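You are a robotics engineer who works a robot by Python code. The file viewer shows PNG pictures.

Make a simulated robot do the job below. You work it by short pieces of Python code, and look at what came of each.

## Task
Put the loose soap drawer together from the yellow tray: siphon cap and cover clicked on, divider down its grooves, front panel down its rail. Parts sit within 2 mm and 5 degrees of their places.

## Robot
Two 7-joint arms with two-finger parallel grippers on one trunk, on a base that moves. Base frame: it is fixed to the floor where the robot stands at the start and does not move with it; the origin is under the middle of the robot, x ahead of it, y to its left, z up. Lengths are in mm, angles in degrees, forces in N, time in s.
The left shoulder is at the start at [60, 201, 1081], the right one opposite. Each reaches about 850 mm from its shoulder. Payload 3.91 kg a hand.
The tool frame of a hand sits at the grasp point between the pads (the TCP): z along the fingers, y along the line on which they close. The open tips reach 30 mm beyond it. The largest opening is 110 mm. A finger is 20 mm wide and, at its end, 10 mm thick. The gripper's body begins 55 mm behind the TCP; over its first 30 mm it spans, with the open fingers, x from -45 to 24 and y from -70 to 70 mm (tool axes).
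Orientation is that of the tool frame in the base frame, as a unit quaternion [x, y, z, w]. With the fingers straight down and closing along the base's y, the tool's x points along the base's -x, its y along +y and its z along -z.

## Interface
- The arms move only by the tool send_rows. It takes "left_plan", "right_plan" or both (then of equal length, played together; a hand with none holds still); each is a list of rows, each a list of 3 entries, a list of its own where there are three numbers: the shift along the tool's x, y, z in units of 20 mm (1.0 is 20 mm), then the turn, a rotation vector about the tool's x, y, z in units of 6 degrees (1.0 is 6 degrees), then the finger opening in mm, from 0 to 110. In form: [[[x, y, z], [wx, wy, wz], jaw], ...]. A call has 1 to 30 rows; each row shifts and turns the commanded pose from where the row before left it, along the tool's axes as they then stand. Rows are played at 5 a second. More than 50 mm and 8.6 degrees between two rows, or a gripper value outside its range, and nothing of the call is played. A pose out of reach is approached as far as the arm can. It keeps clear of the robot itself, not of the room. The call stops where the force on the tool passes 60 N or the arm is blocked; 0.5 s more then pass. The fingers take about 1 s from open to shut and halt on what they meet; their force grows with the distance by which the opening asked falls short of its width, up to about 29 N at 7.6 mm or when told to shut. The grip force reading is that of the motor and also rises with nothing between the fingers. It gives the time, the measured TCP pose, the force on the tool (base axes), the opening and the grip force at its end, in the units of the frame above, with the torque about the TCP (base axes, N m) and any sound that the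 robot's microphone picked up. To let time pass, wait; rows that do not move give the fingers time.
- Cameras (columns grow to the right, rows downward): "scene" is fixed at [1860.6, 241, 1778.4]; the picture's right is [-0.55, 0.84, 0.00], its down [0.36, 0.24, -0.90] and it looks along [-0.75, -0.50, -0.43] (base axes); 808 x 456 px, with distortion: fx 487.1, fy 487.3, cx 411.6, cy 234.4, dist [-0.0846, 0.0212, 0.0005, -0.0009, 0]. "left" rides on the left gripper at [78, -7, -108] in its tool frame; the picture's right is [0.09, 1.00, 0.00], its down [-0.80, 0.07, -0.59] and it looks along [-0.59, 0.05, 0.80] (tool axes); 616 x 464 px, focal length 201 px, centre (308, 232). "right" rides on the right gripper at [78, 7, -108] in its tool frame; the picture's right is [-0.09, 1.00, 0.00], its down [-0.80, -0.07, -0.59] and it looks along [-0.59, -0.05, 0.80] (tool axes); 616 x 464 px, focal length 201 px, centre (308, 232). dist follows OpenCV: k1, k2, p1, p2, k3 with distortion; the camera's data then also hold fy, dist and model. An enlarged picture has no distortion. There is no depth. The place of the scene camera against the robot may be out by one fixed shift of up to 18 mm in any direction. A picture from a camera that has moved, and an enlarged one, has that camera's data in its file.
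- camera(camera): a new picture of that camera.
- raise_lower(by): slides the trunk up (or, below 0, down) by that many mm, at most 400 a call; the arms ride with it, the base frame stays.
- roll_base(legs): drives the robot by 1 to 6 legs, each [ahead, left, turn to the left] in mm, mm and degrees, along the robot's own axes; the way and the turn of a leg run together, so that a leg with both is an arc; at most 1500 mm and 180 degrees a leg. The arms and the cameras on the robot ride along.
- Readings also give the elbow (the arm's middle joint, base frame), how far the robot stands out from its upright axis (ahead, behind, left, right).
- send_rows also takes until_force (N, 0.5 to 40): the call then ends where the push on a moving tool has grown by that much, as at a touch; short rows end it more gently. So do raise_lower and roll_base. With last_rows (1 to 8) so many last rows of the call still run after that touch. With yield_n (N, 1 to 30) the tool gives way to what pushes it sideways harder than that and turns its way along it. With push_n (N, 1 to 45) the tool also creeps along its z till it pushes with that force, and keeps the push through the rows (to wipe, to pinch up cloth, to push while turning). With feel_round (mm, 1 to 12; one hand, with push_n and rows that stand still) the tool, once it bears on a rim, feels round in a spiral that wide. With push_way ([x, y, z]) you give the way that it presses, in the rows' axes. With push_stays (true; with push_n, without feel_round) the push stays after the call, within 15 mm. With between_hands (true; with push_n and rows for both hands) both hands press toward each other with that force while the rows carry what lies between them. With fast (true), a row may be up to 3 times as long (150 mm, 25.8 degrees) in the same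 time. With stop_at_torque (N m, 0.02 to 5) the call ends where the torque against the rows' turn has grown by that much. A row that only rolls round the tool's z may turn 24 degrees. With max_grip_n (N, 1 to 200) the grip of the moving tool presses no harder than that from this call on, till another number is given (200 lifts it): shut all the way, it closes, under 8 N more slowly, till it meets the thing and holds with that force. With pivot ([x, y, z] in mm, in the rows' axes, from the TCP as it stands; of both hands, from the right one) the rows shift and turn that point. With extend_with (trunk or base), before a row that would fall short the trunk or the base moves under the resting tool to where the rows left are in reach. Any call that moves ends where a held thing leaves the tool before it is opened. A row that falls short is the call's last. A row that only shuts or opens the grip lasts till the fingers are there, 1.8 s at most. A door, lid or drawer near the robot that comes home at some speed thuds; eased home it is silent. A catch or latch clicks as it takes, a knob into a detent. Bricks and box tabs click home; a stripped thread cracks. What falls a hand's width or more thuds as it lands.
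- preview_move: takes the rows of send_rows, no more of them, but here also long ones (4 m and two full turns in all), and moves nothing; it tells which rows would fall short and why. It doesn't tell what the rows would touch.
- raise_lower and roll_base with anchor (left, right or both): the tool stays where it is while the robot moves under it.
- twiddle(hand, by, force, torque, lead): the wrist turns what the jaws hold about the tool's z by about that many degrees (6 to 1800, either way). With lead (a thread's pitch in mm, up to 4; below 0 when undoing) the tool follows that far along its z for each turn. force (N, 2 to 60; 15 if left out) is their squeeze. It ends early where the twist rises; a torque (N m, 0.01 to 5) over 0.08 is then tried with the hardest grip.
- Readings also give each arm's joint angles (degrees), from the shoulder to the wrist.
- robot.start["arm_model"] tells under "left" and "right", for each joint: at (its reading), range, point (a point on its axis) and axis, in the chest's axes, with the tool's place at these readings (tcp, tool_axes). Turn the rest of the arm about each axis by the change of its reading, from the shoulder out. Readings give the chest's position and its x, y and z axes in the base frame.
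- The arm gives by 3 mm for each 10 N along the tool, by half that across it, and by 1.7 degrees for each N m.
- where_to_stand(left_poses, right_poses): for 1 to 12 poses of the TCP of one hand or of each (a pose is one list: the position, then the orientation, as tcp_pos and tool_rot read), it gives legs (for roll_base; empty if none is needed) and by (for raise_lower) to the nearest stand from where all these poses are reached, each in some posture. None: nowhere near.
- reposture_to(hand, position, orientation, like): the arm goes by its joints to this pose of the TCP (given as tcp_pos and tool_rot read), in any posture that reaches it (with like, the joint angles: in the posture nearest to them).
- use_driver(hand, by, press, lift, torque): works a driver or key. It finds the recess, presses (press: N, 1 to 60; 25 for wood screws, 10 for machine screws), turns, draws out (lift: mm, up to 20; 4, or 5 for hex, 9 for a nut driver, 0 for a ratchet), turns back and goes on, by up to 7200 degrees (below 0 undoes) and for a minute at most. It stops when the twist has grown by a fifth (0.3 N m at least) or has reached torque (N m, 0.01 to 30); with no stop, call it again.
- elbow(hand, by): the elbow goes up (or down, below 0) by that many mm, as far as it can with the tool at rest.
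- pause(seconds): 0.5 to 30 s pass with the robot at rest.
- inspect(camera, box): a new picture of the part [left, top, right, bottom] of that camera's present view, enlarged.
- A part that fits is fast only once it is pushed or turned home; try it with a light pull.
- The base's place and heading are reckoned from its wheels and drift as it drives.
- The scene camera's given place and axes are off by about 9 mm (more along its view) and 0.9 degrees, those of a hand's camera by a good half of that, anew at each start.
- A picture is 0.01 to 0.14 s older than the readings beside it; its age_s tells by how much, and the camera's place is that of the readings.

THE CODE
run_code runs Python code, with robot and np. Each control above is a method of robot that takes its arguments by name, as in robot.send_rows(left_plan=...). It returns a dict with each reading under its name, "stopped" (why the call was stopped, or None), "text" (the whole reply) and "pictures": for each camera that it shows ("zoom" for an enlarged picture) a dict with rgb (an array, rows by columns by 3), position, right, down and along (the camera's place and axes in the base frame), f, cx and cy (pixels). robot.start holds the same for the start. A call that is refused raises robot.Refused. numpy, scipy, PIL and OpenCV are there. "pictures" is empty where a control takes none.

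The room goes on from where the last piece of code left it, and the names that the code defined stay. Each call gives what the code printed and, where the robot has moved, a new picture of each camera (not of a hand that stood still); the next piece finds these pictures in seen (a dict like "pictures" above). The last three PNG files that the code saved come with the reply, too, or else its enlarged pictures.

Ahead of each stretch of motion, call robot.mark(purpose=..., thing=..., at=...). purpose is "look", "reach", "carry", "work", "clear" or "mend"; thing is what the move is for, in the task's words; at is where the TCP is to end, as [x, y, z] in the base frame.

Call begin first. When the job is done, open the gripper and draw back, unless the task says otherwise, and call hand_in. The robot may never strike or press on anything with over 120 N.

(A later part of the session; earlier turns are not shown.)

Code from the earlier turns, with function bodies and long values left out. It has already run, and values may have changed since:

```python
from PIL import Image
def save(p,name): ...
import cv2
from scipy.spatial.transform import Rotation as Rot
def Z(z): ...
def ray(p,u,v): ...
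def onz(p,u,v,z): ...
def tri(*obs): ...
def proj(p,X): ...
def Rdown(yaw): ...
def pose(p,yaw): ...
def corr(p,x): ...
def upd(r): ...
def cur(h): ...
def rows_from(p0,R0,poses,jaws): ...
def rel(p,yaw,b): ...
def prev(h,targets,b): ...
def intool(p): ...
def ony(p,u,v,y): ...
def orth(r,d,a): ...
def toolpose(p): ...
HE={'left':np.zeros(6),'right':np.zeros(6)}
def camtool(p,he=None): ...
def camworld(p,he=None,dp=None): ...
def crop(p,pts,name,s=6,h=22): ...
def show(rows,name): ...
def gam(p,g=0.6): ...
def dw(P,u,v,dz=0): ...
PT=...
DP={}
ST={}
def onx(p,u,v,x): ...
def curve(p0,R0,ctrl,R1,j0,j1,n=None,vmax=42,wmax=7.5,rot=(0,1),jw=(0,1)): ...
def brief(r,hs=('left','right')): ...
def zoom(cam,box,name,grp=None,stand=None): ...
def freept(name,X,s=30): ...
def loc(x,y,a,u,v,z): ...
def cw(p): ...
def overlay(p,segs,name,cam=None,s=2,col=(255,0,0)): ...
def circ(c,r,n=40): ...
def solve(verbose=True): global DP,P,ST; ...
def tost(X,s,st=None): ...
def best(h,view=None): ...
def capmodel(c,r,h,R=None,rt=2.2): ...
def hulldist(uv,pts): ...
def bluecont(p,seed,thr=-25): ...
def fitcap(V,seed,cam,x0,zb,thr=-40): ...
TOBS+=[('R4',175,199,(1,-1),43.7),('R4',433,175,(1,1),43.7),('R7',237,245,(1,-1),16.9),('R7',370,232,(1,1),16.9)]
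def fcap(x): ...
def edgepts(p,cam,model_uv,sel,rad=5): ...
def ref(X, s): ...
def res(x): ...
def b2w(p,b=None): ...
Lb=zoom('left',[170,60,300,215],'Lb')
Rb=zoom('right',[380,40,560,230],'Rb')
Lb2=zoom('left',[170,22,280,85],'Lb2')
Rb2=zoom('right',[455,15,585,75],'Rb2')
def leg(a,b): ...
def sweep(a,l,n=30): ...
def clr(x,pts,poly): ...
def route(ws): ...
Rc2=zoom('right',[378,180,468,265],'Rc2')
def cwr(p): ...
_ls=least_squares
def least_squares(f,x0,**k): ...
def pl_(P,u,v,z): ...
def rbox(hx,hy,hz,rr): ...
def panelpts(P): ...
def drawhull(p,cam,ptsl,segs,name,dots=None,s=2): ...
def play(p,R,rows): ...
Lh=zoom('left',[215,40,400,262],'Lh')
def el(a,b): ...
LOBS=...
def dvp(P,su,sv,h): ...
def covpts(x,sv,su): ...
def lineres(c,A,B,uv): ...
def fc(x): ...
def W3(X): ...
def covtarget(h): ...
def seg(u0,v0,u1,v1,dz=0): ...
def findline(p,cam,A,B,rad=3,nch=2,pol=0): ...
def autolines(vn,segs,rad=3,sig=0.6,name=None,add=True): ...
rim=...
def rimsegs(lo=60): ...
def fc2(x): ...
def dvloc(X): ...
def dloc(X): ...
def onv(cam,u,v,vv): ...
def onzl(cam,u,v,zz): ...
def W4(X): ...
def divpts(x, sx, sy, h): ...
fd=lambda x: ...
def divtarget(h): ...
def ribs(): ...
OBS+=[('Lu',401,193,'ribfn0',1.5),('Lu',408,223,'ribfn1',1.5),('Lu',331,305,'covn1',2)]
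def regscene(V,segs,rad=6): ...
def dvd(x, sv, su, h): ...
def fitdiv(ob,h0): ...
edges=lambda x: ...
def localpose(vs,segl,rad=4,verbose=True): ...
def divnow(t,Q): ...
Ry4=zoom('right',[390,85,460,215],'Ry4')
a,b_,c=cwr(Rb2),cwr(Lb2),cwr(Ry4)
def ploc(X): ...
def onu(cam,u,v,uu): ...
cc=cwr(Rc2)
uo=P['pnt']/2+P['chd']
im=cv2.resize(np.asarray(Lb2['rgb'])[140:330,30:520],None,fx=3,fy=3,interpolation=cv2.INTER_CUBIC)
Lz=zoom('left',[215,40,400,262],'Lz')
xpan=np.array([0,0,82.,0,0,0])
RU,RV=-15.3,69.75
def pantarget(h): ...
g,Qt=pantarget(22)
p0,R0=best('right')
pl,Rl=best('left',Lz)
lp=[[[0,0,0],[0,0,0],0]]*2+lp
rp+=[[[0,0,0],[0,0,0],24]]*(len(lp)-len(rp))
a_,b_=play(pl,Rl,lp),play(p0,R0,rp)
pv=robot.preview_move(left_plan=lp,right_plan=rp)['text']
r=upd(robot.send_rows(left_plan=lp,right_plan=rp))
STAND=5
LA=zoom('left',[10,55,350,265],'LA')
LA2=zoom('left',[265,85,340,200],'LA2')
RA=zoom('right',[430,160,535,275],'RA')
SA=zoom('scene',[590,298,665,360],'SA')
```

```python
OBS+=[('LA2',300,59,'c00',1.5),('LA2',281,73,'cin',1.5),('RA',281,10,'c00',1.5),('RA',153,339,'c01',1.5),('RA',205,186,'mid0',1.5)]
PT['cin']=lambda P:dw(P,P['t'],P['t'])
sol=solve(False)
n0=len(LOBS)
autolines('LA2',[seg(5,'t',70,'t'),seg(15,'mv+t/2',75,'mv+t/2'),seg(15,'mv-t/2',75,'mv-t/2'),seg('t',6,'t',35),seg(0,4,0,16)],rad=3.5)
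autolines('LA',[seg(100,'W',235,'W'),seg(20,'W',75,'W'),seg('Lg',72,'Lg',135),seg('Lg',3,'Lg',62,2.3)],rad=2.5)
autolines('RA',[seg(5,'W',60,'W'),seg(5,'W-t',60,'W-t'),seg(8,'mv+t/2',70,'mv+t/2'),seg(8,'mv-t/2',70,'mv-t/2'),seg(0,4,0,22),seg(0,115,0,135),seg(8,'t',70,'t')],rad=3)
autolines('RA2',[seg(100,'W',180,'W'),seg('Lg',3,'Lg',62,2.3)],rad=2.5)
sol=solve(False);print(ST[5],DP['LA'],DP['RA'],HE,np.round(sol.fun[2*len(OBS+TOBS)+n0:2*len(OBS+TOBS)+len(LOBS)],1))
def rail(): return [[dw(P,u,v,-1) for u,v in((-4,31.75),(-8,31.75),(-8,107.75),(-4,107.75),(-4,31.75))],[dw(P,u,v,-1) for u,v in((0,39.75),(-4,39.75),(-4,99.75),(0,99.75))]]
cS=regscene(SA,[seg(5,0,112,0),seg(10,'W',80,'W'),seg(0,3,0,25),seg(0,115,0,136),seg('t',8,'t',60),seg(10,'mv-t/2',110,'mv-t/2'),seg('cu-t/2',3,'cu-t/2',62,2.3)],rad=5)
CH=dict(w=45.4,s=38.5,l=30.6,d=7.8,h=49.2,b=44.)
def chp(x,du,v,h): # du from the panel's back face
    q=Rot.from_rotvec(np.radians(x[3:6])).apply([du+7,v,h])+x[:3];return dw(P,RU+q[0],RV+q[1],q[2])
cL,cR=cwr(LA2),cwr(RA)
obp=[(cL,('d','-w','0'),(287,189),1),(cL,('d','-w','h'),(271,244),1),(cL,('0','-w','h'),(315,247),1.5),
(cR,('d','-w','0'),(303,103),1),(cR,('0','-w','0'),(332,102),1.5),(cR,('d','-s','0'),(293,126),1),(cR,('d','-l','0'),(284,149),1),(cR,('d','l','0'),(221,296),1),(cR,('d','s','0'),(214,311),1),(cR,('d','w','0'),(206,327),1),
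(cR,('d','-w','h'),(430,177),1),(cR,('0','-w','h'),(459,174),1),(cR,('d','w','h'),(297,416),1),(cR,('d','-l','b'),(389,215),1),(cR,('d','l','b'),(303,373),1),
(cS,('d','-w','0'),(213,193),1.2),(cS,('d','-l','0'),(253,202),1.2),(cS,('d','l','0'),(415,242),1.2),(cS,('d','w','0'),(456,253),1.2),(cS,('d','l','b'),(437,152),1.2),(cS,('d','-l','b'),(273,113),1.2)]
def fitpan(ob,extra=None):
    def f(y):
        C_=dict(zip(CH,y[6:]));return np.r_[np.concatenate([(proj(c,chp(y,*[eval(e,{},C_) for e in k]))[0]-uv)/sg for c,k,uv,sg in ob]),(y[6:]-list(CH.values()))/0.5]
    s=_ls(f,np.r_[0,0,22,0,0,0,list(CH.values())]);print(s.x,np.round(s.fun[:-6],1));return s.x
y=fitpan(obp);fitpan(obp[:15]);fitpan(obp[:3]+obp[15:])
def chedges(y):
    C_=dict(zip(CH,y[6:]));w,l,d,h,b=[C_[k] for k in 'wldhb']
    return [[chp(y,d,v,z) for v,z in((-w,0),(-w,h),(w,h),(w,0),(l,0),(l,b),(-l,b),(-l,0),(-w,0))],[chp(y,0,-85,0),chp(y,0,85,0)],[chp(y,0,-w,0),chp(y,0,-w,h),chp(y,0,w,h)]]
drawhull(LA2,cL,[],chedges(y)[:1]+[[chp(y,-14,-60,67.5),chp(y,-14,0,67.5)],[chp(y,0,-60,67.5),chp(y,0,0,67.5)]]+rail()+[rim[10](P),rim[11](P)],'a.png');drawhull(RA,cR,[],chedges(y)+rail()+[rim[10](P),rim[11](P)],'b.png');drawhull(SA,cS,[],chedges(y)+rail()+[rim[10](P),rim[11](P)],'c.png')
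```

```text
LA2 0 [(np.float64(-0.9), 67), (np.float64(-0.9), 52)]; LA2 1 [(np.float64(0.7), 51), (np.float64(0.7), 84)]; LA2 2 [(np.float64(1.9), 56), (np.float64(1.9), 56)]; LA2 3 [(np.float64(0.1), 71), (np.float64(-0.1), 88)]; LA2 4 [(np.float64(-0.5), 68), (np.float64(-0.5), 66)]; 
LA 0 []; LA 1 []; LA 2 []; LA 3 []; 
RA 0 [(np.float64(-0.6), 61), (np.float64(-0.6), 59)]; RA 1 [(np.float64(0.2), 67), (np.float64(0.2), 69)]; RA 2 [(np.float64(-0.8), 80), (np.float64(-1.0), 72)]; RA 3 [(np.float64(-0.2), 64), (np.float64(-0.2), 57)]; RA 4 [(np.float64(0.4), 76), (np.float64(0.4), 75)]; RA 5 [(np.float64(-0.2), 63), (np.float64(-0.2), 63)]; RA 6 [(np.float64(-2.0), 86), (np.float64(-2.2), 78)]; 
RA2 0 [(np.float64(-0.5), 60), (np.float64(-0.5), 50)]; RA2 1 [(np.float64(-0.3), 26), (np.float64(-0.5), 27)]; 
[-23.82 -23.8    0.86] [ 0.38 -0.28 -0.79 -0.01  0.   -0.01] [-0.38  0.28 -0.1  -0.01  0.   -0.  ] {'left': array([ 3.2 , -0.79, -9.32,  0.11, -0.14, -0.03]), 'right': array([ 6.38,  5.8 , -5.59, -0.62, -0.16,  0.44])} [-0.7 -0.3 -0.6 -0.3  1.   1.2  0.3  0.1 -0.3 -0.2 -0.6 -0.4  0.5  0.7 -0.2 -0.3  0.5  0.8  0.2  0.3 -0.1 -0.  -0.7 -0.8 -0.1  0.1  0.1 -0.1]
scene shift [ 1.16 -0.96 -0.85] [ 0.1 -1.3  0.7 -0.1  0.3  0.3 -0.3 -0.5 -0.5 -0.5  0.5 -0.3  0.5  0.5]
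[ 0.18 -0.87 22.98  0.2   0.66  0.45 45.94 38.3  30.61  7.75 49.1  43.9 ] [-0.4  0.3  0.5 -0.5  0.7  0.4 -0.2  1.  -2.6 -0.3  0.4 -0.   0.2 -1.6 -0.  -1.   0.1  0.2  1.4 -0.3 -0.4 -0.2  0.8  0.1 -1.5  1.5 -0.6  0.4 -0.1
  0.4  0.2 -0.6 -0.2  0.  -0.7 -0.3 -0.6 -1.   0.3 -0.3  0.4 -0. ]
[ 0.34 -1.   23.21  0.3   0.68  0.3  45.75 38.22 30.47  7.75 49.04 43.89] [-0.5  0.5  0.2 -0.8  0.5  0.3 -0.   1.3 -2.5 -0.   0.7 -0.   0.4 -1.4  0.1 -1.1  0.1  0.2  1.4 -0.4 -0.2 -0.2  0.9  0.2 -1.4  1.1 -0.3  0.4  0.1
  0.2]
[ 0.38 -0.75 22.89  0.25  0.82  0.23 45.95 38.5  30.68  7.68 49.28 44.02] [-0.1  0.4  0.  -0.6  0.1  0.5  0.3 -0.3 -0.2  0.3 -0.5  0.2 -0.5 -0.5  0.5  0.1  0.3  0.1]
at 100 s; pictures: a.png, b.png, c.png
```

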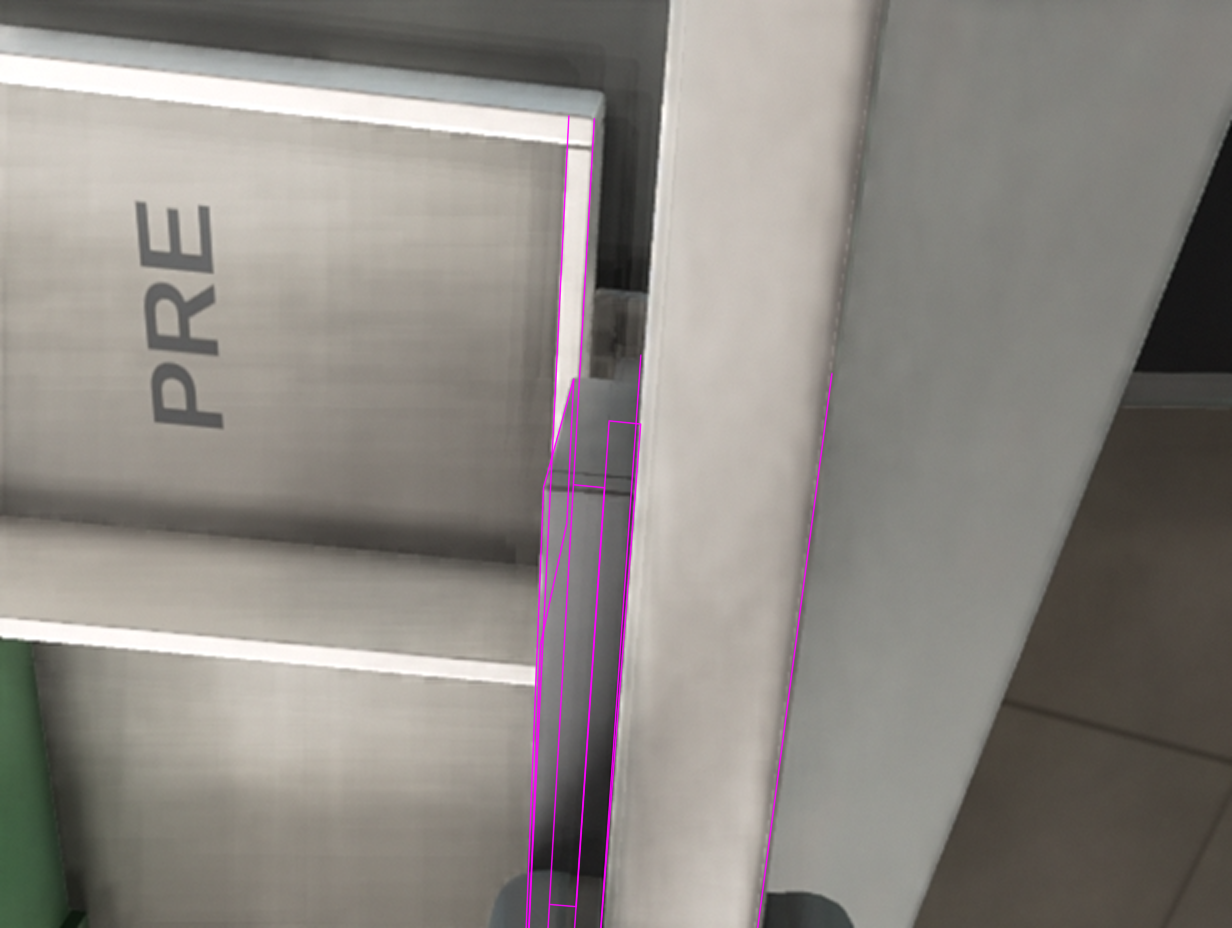

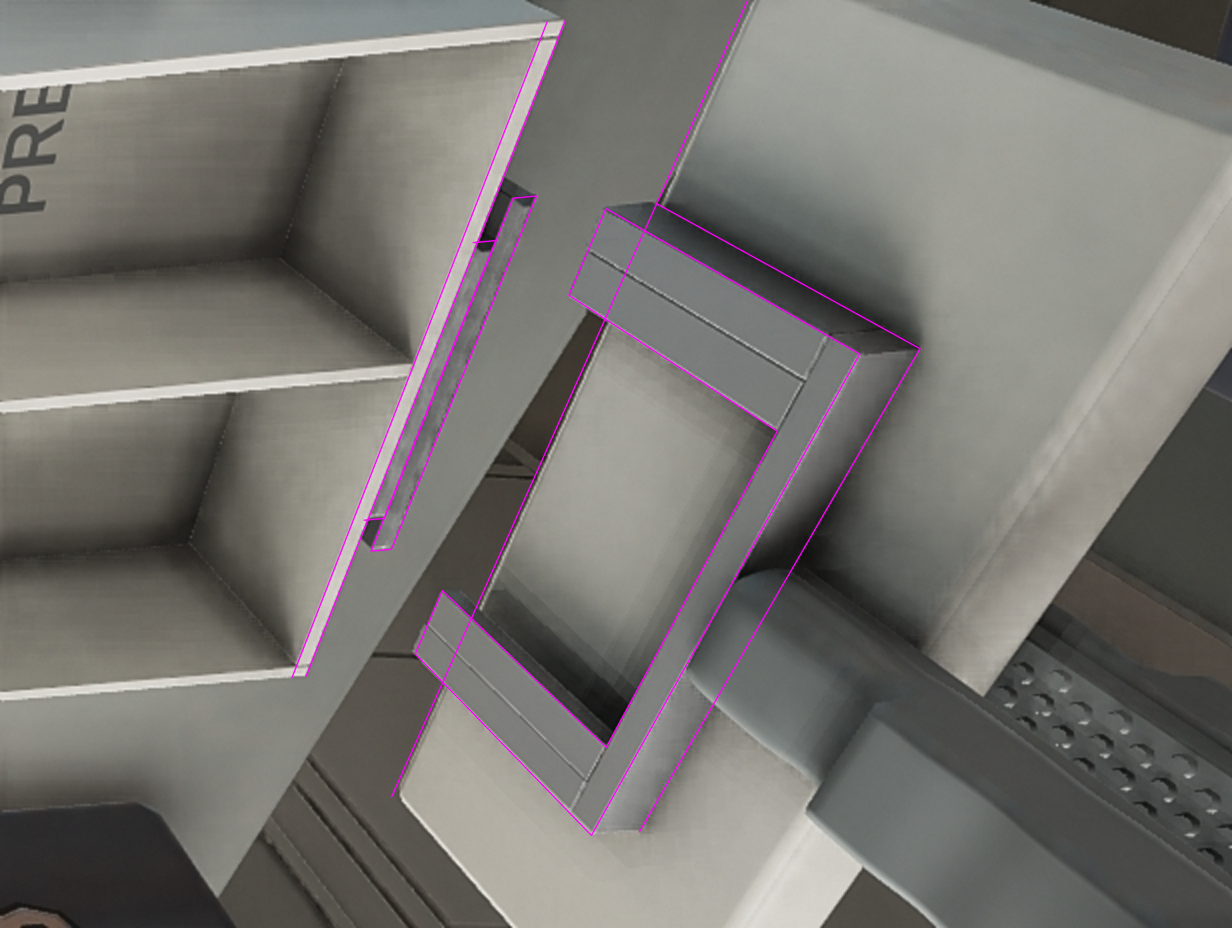

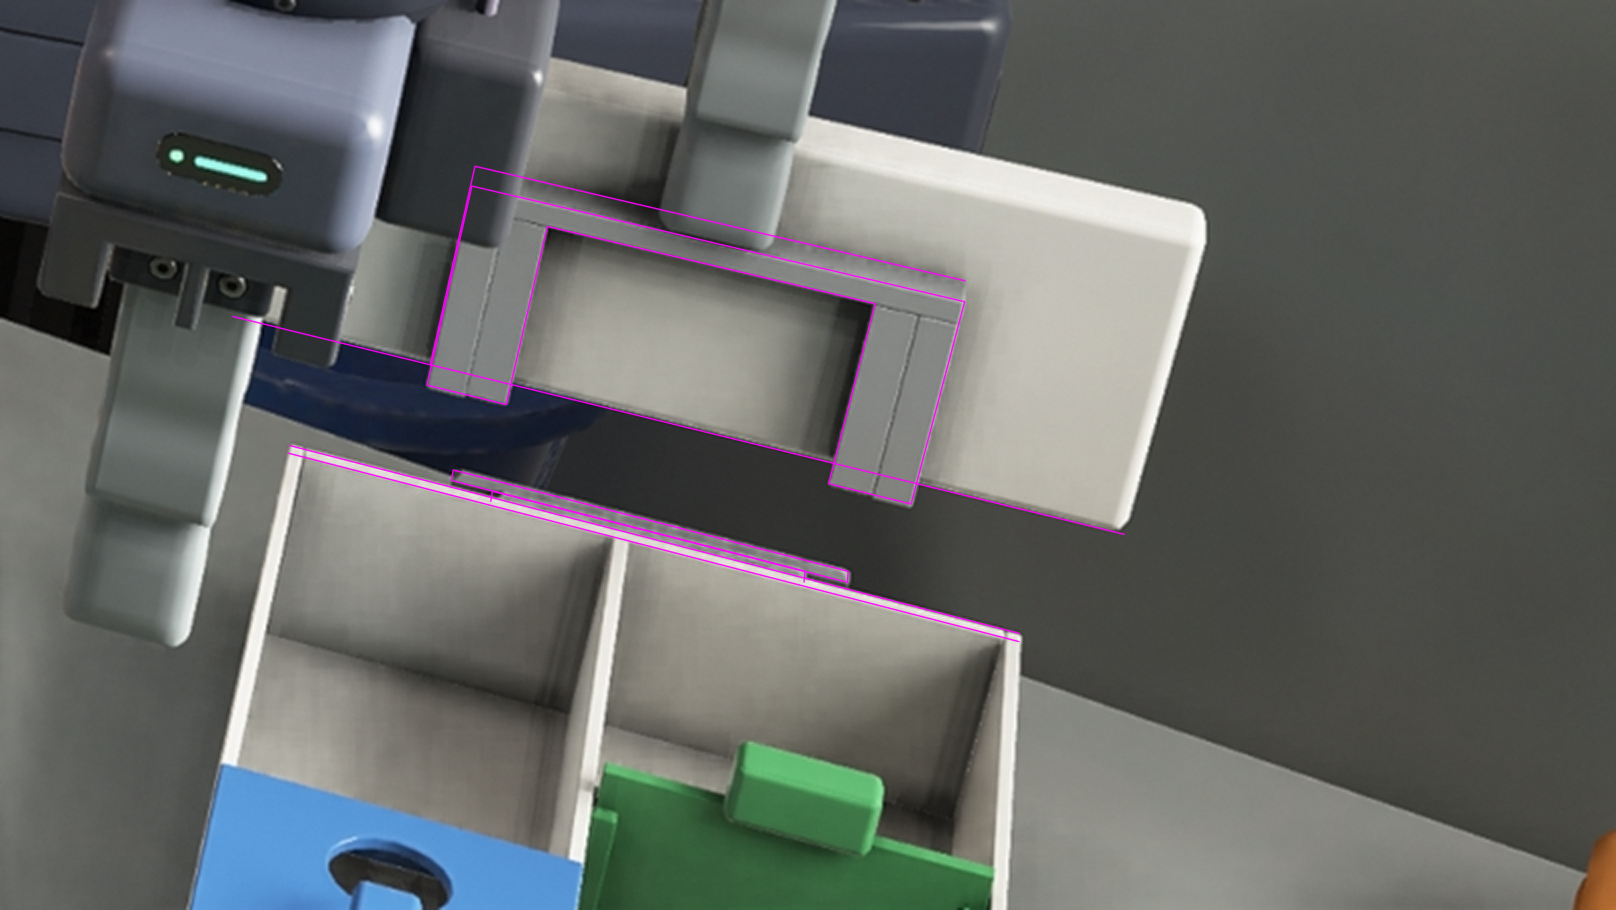

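```python
drawhull(LA,cwr(LA),[],[f(P) for f in rim]+[[dw(P,P['Lg'],0,2.3),dw(P,P['Lg'],66,2.3),dw(P,118.3,66,2.3),dw(P,118.3,0,2.3),dw(P,P['Lg'],0,2.3)]],'a.png')
autolines('LA',[seg(100,'W',235,'W'),seg(20,'W',75,'W'),seg('Lg',72,'Lg',135),seg('Lg',3,'Lg',62,2.3)],rad=5,add=False)
```

```text
LA 0 [(np.float64(-3.2), 74), (np.float64(-3.4), 84)]; LA 1 [(np.float64(-3.2), 66), (np.float64(-3.2), 81)]; LA 2 [(np.float64(4.8), 87), (np.float64(4.6), 94)]; LA 3 [(np.float64(-1.0), 40), (np.float64(-0.8), 43)];
at 100 s; pictures: a.png
```

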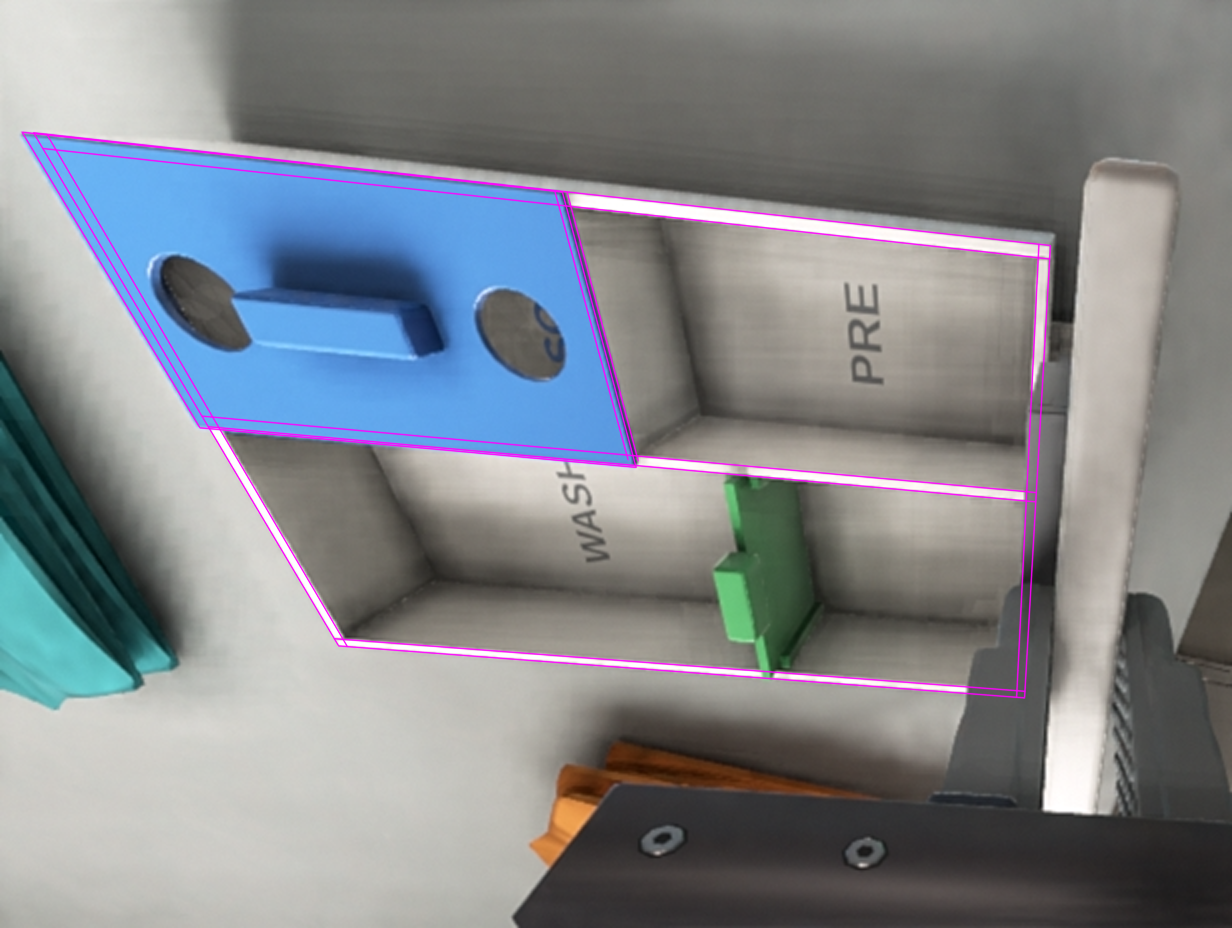

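```python
CH.update(w=45.9,s=38.4,l=30.6,d=7.75,h=49.1,b=43.9)
xp=np.array([0.28,-0.87,23.0,0.23,0.6,0.35])
tA,QA=best('left',LA2);Rdw=Rot.from_euler('z',P['hd']+ST[5][2],degrees=True)
cworld=W4(dw(P,RU+xp[0],RV+xp[1],xp[2]));Rworld=Rdw*Rot.from_rotvec(np.radians(xp[3:]))*Rdown(90)
xpan=np.r_[QA.inv().apply(cworld-tA),np.degrees((QA.inv()*Rworld).as_rotvec())];print(xpan)
def pannow(t,Q):
    c=ref(t+Q.apply(xpan[:3]),STAND);Rl=Rdw.inv()*Q*Rot.from_rotvec(np.radians(xpan[3:]))*Rdown(90).inv()
    return np.r_[dloc(c)-[RU,RV,0],np.degrees(Rl.as_rotvec())]
g,Qt=pantarget(4.0);print(g-tA,np.degrees((Qt*QA.inv()).as_rotvec()))
lp=curve(tA,QA,[(g[0],g[1],g[2]+10),g],Qt,0,0,n=3)
r=upd(robot.send_rows(left_plan=lp,until_force=3));brief(r,['left'])
def lookpanel(n):
    a=zoom('left',[10,55,350,265],'L'+n);a2=zoom('left',[265,85,340,200],'L'+n+'2');b_=zoom('right',[420,150,525,275],'R'+n);s=zoom('scene',[590,298,665,360],'S'+n)
    localpose([a2,a],[[seg(5,'t',60,'t'),seg(15,'mv+t/2',60,'mv+t/2'),seg('t',6,'t',20)],[seg(100,'W-t',225,'W-t'),seg(20,'W-t',75,'W-t'),seg('Lg-t',72,'Lg-t',130),seg(10,'t',110,'t')]],rad=4)
    localpose([b_],[[seg(5,'W',60,'W'),seg(8,'mv+t/2',60,'mv+t/2'),seg(8,'mv-t/2',60,'mv-t/2'),seg(0,4,0,20),seg(0,122,0,135),seg('t',72,'t',130)]],rad=4)
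    t,Q=best('left',a2);x=pannow(t,Q);print('panel',x)
    y=np.r_[x,list(CH.values())];cS=regscene(s,[seg(5,0,112,0),seg(10,'W',80,'W'),seg('t',8,'t',60),seg(10,'mv-t/2',110,'mv-t/2'),seg('cu-t/2',3,'cu-t/2',62,2.3)],rad=4)
    drawhull(a2,cwr(a2),[],chedges(y)[:1]+[rim[10](P),rim[11](P)],'a.png');drawhull(b_,cwr(b_),[],chedges(y)[:1]+rail(),'b.png');drawhull(s,cS,[],chedges(y)[:1]+rail(),'c.png')
    return t,Q,x
tB,QB,xB=lookpanel('B')
```

```text
[-0.57  0.12 80.44 -0.41 -0.18 -0.15]
[ -1.3   1.  -19. ] [-0.13 -0.63 -0.35]
left [519.2 120.3 996.1] yaw/tilts [99.24 -0.34 -0.14] F [-0.2, -1.1, -0.9] T [0.01, -0.03, -0.01] w 13.2 gf 29.1 q [-30.6, 15.4, -15.5, 123.2, -20.4, 48.7, 115.4]
base [220.3, -109.7, 13.7] chest [221.0, -108.4, 1081.9] stopped None t 101.4
["left joints allow a turn about the tool's z of: [300.0, -130.0]", 'stops so far: 1']
LB 363.5 539.9 362.4
LB2 809.4 330.2 593.1
RB 744.7 -302.6 304.4
SB 3426.2 -1149.4 -452.9
LB [ 0.72 -0.75 -0.67 -0.03 -0.02 -0.06] [-0.  -0.1  0.  -0.   0.2  0.1  0.5  0.2  0.1  0.1 -0.1 -0. ]
RB [ 0.2   0.06  0.08  0.01 -0.   -0.01] [-0.1 -0.1 -0.1 -0.2  0.2  0.2  0.1  0.1  0.2  0.2 -0.4 -0.2]
panel [ 0.67  0.89  5.38 -0.04  0.04  0.3 ]
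scene shift [ 0.66 -0.99 -1.23] [ 0.1 -1.1  0.7 -0.1 -0.7 -0.9  0.5 -0.3  0.5  0.5]
at 101 s; pictures: scene, left, a.png, b.png, c.png
```

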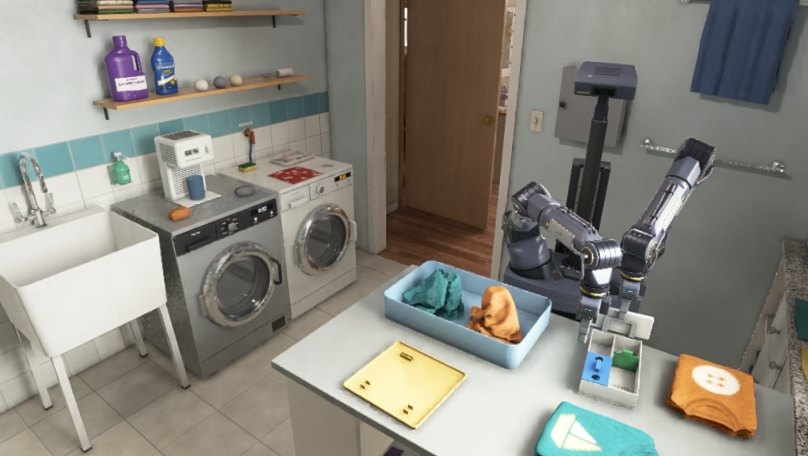

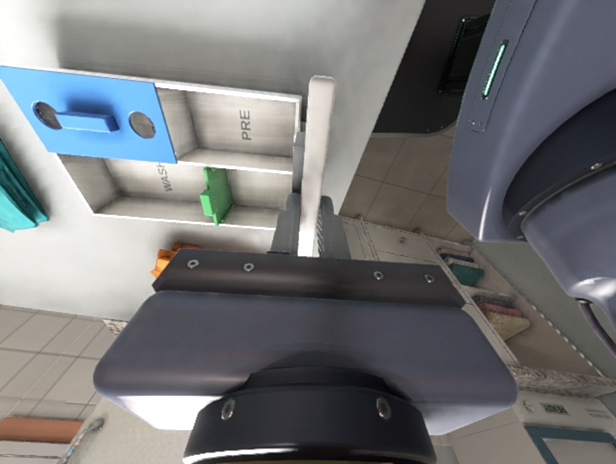

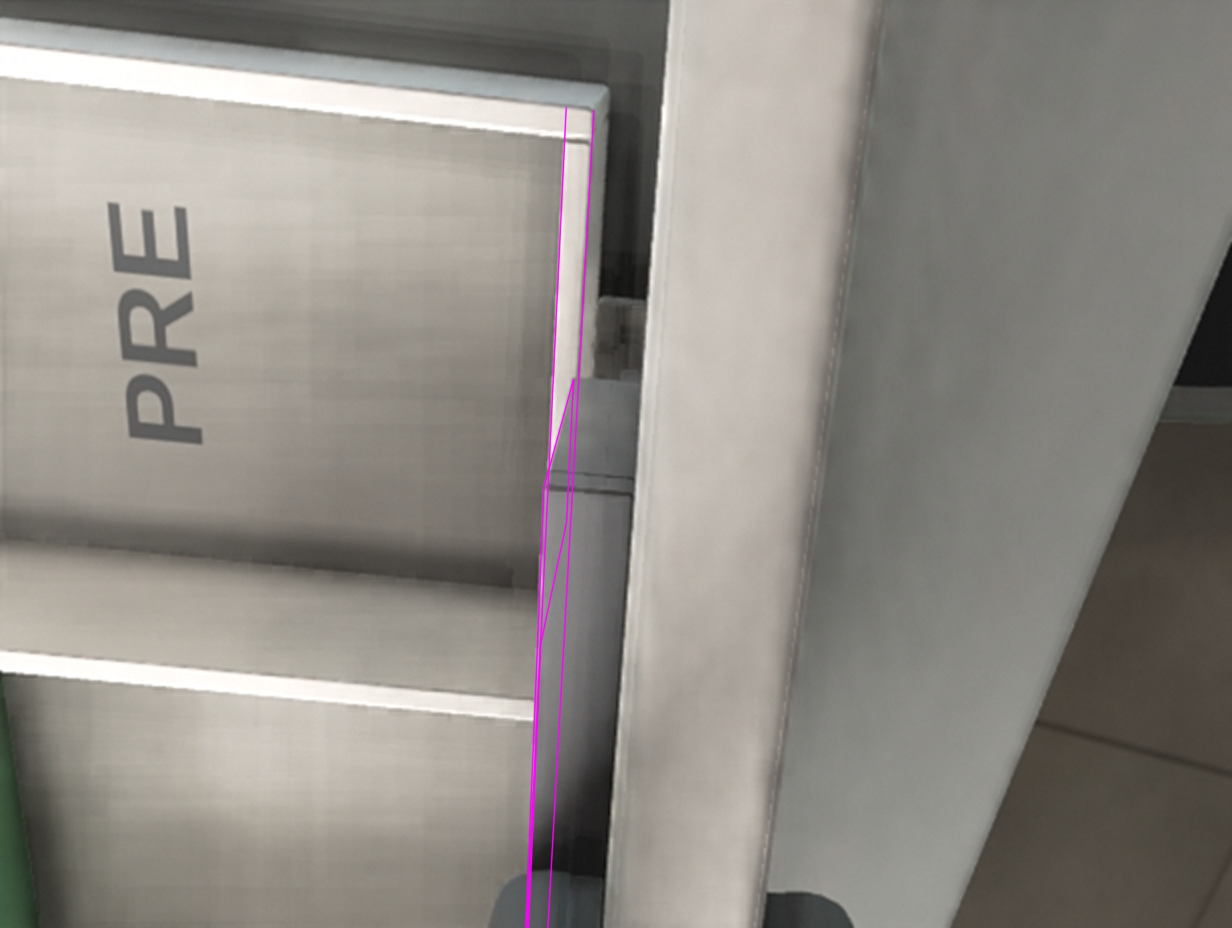

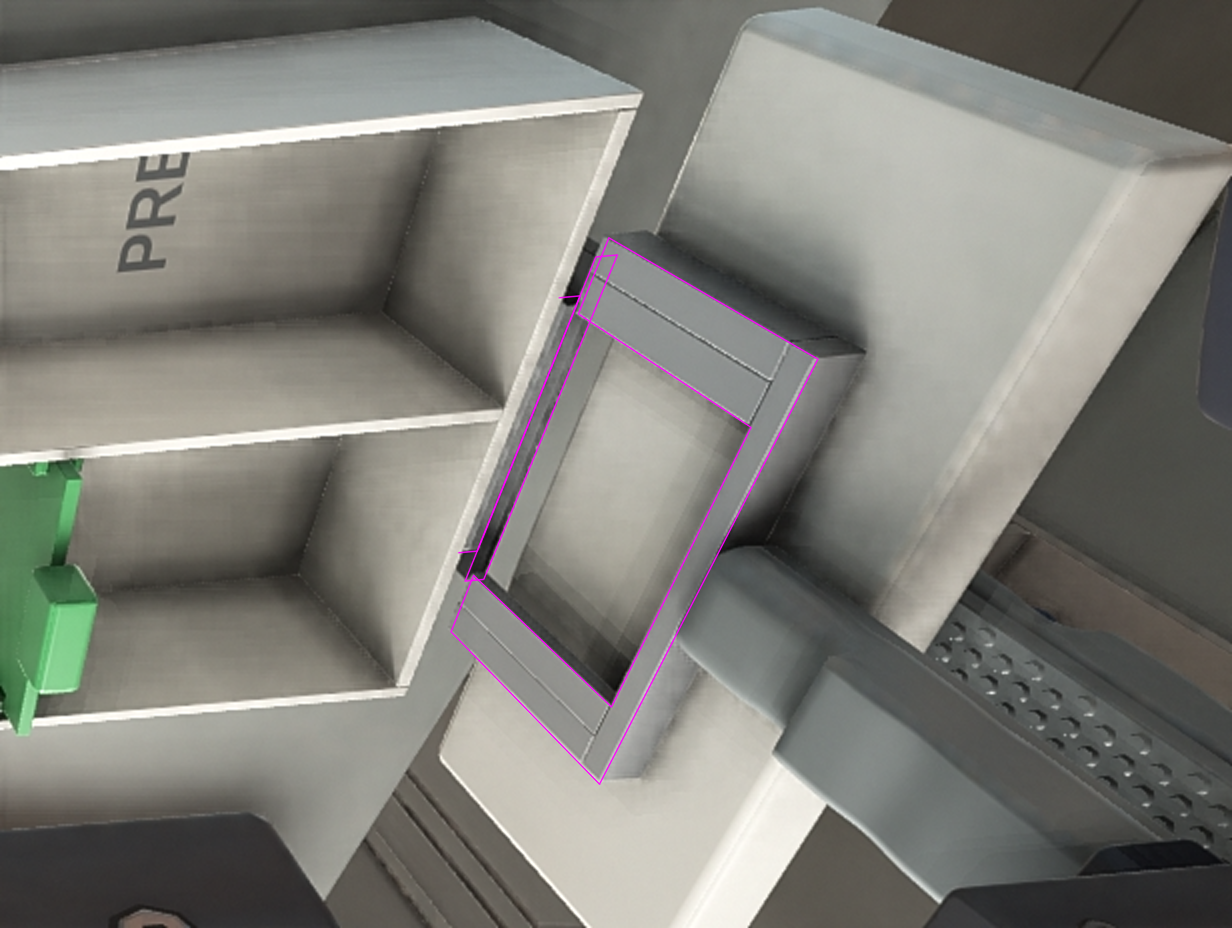

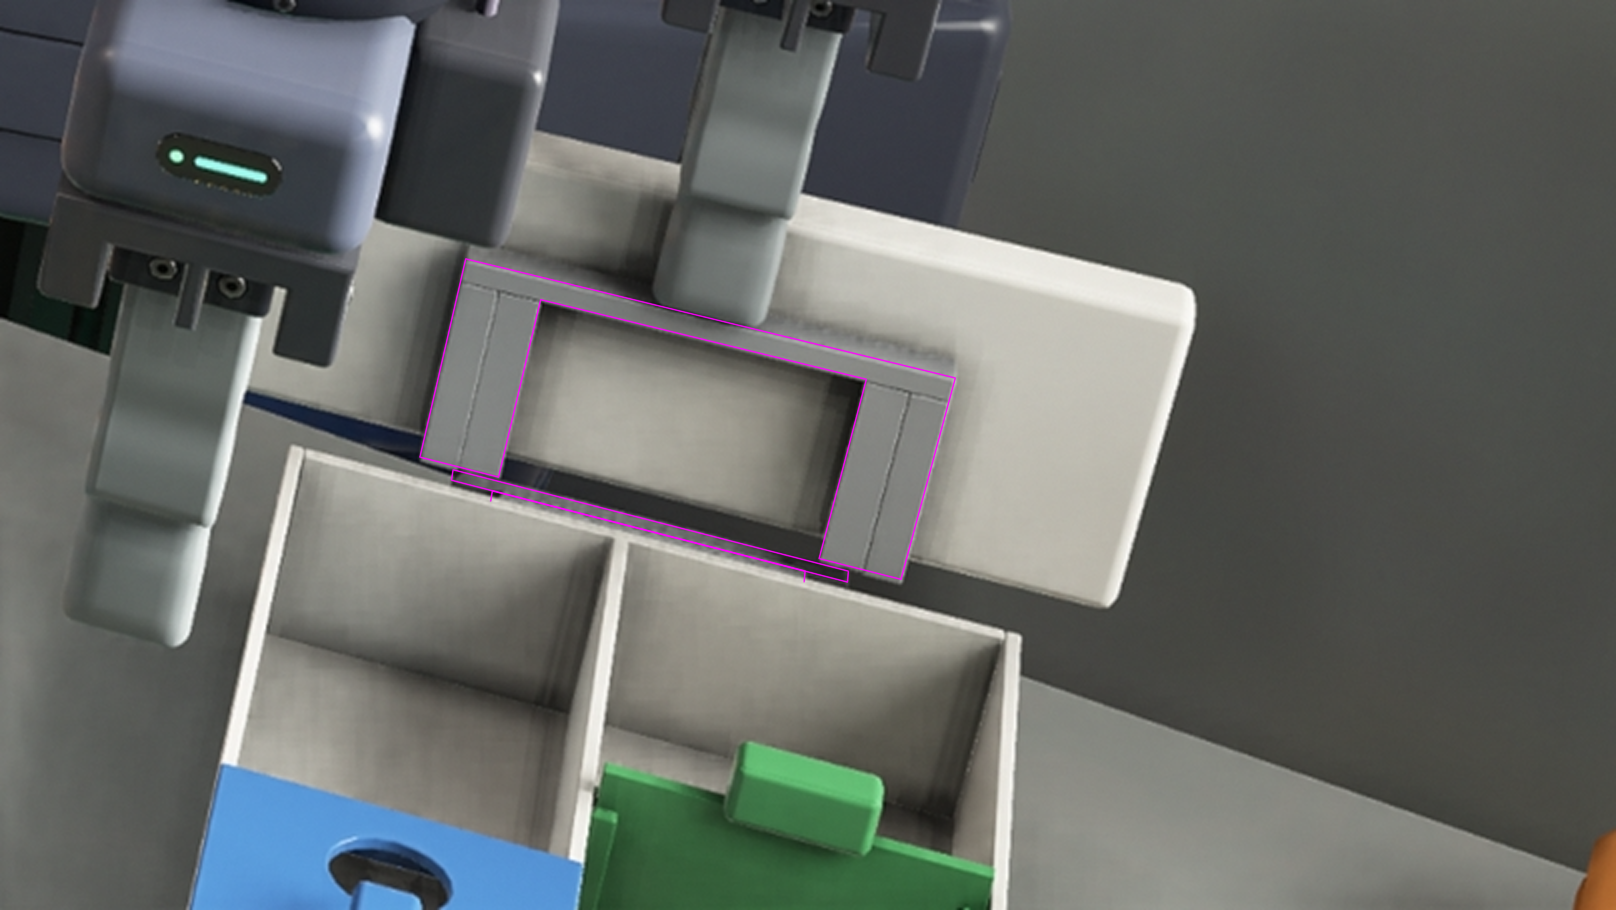

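```python
robot.mark(purpose='work',thing='front panel',at=[float(g[0]),float(g[1]),float(g[2]-48)])
d=Rdw.apply([-0.85,-0.85,-3.2]);Q1=Rot.from_euler('z',-0.25,degrees=True)*QB
r=upd(robot.send_rows(left_plan=rows_from(tB,QB,[(tB+d,Q1)],[0]),until_force=3));brief(r,['left'])
tC,QC,xC=lookpanel('C')
```

```text
left [517.9 119.5 991. ] yaw/tilts [98.76 -0.26 -0.22] F [0.7, 0.2, -1.0] T [0.0, 0.01, 0.0] w 13.2 gf 29.0 q [-30.6, 15.9, -15.4, 123.7, -20.5, 47.8, 115.3]
base [220.3, -109.7, 13.7] chest [221.0, -108.4, 1081.9] stopped None t 102.1
["left joints allow a turn about the tool's z of: [330.0, -130.0]", 'stops so far: 1']
LC 363.5 539.9 362.4
LC2 809.4 330.2 593.1
RC 744.7 -302.6 304.4
SC 3426.2 -1149.4 -452.9
LC [ 0.45 -0.34 -0.28 -0.01 -0.05 -0.07] [-0.1 -0.2  0.   0.1 -0.  -0.   0.2  0.1  0.2  0.2  0.2  0.2  0.2  0. ]
RC [ 0.2   0.1   0.    0.01 -0.   -0.01] [-0.2  0.  -0.2 -0.2  0.2  0.2  0.   0.   0.2  0.2 -0.2 -0.2]
panel [-0.94 -0.25  1.04 -0.05  0.1  -0.2 ]
scene shift [ 0.67 -0.99 -1.22] [ 0.1 -1.1  0.7 -0.1 -0.7 -0.9  0.5 -0.3  0.5  0.5]
at 102 s; pictures: scene, left, a.png, b.png, c.png
```

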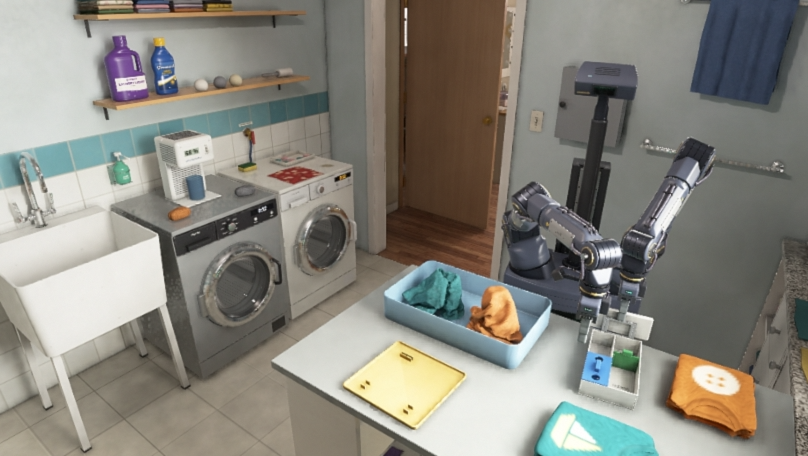

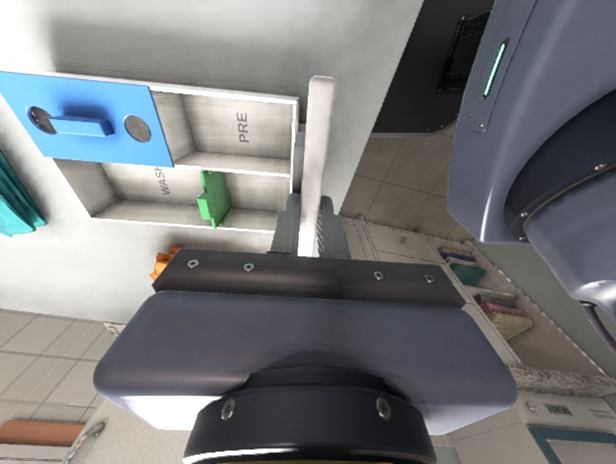

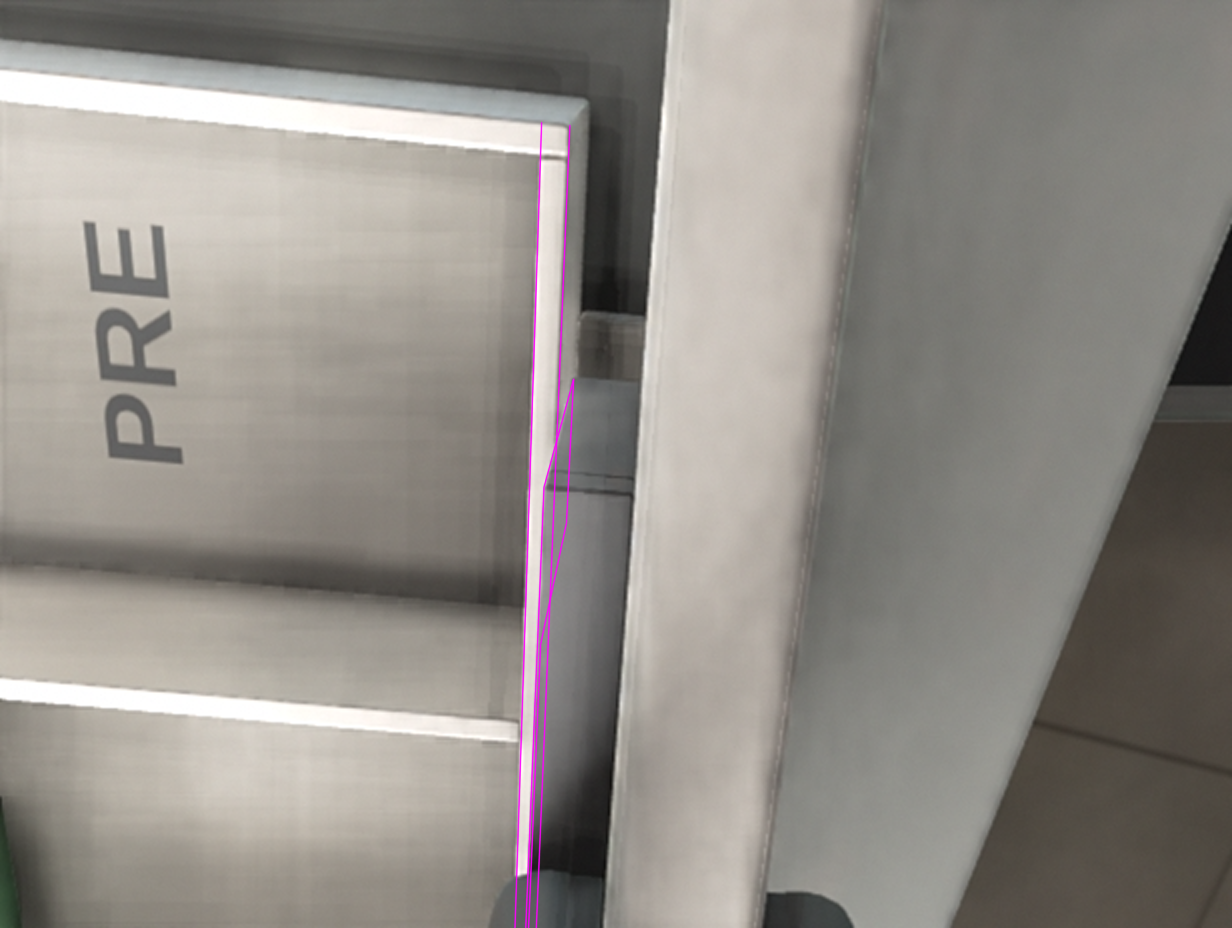

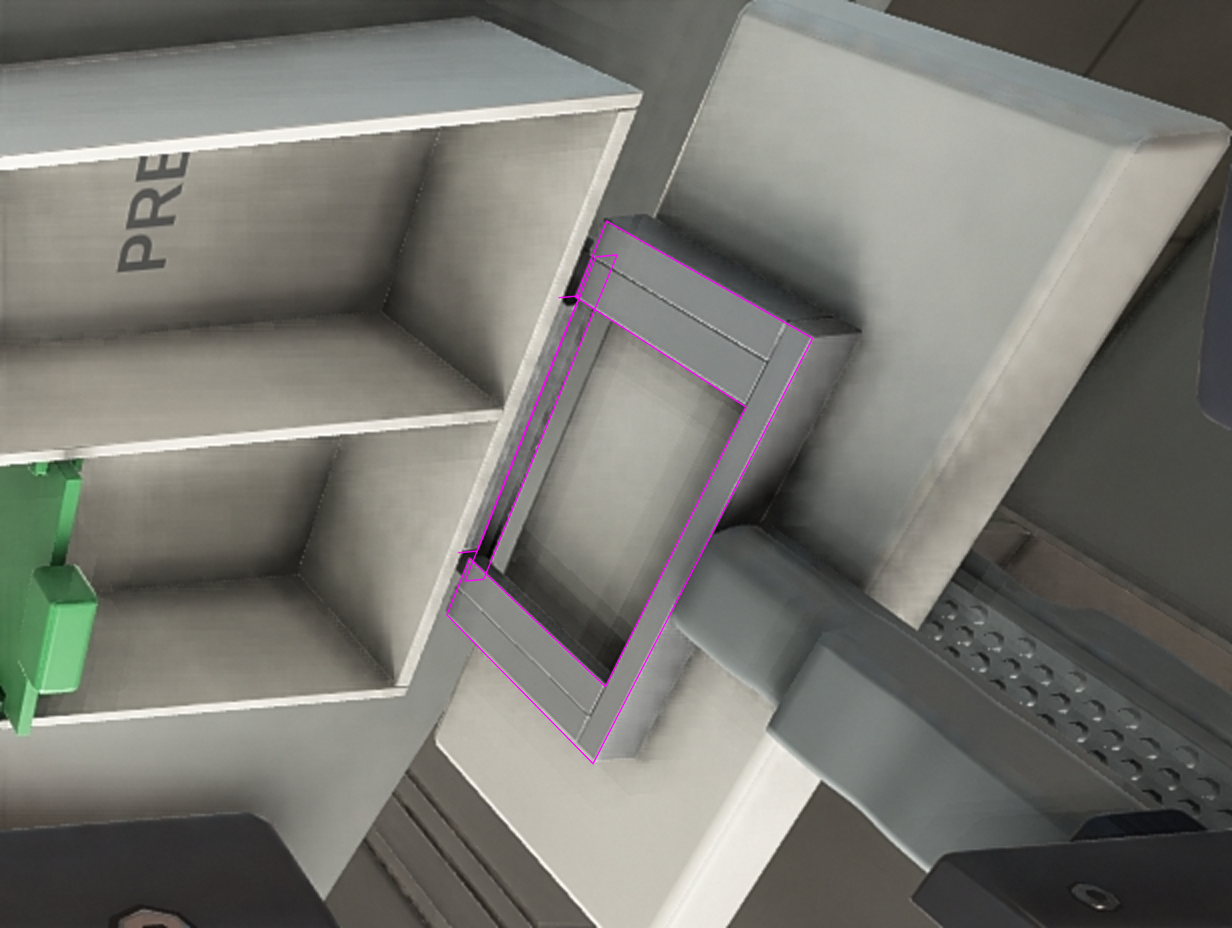

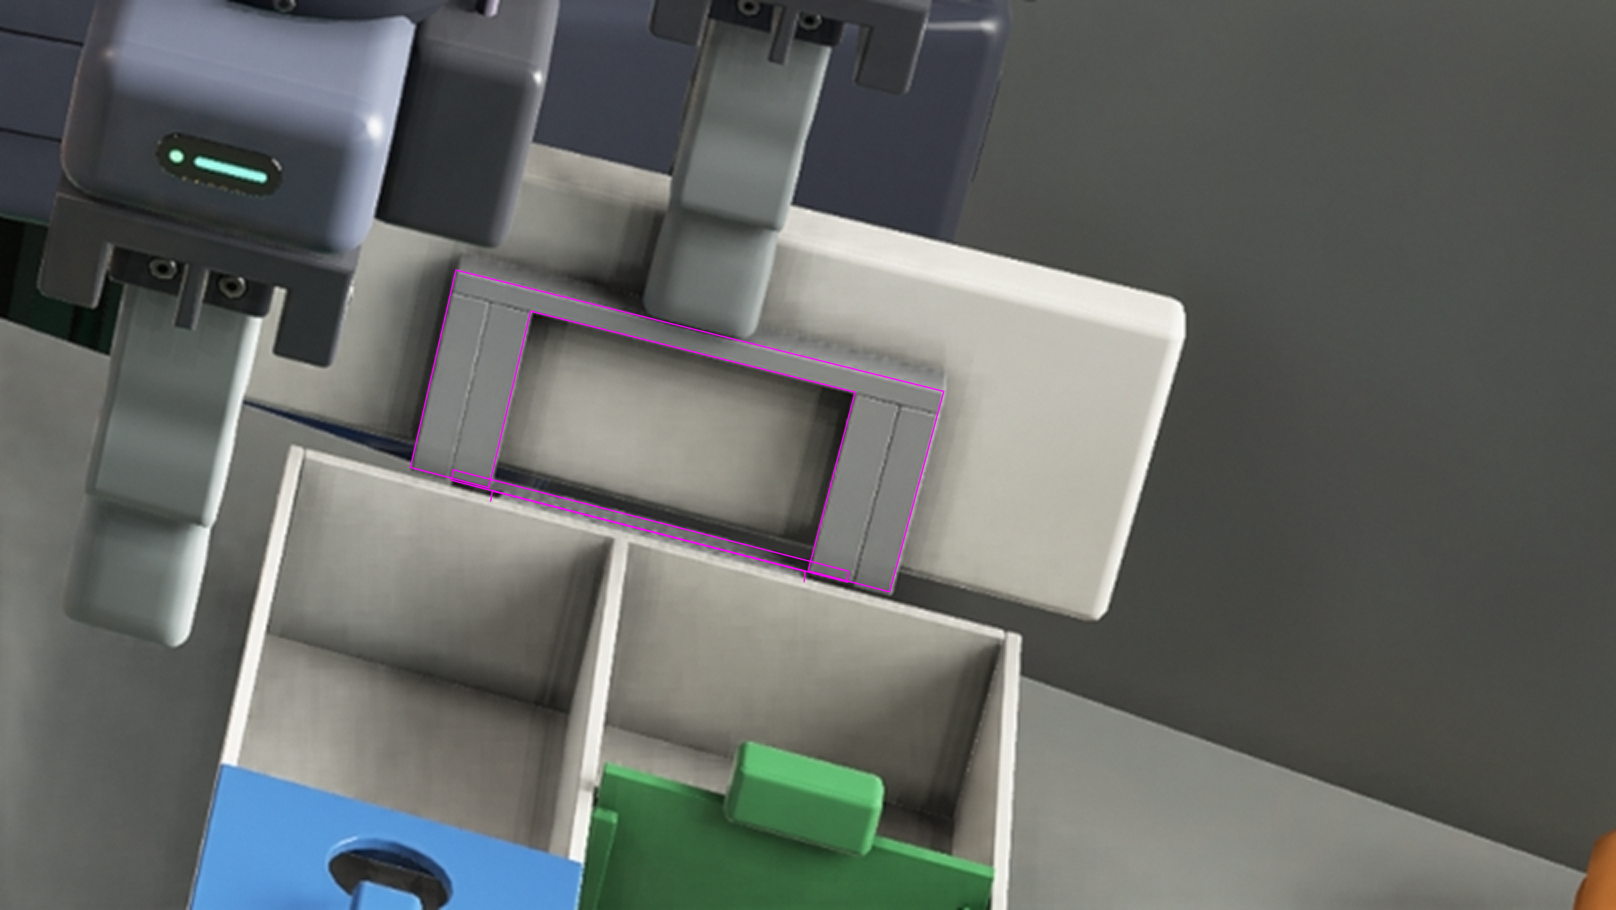

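```python
d=Rdw.apply([0.6,0.15,0])
zs=[0.6,2.5,5.5,10,15,20,25,30,35,40,44,47,50,52]
r=upd(robot.send_rows(left_plan=rows_from(tC,QC,[(tC+d+[0,0,-z],QC) for z in zs],[0]*len(zs)),until_force=9));brief(r,['left'])
tD,QD,xD=lookpanel('D')
```

```text
left [518.6 119.7 947.4] yaw/tilts [98.76 -0.26 -0.22] F [-0.5, -1.1, -0.1] T [0.01, 0.03, 0.02] w 13.2 gf 29.3 q [-28.4, 22.6, -16.7, 126.2, -21.5, 38.1, 115.4]
base [220.3, -109.7, 13.7] chest [221.0, -108.5, 1081.8] stopped stopped in row 14 (left hand): the force on the tool changed by as much as was asked; the commanded pose now lies on the row's line, as far along as the tool got t 105.3
["left joints allow a turn about the tool's z of: [330.0, -130.0]", 'stops so far: 1', "stopped in row 14 (left hand): the force on the tool changed by as much as was asked; the commanded pose now lies on the row's line, as far along as the tool got"]
LD 363.5 539.9 362.4
LD2 809.4 330.2 593.1
RD 744.7 -302.6 304.4
SD 3426.2 -1149.4 -452.9
LD [ 0.4   0.26 -0.66  0.01 -0.04 -0.14] [-0.2 -0.2  0.1  0.1 -0.  -0.   0.2  0.1  0.   0.3  0.2  0.2]
RD [ 0.08  0.28  0.14  0.    0.   -0.04] [-0.  -0.  -0.2 -0.2  0.1  0.4  0.   0.   0.3  0.3 -0.4 -0.1]
panel [  0.03   0.46 -42.7   -0.11   0.1   -0.24]
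scene shift [-1.26 -0.72 -2.6 ] [ 0.1 -0.7  0.3 -0.3  0.7 -0.1 -0.  -0. ]
at 105 s; pictures: scene, left, a.png, b.png, c.png
```

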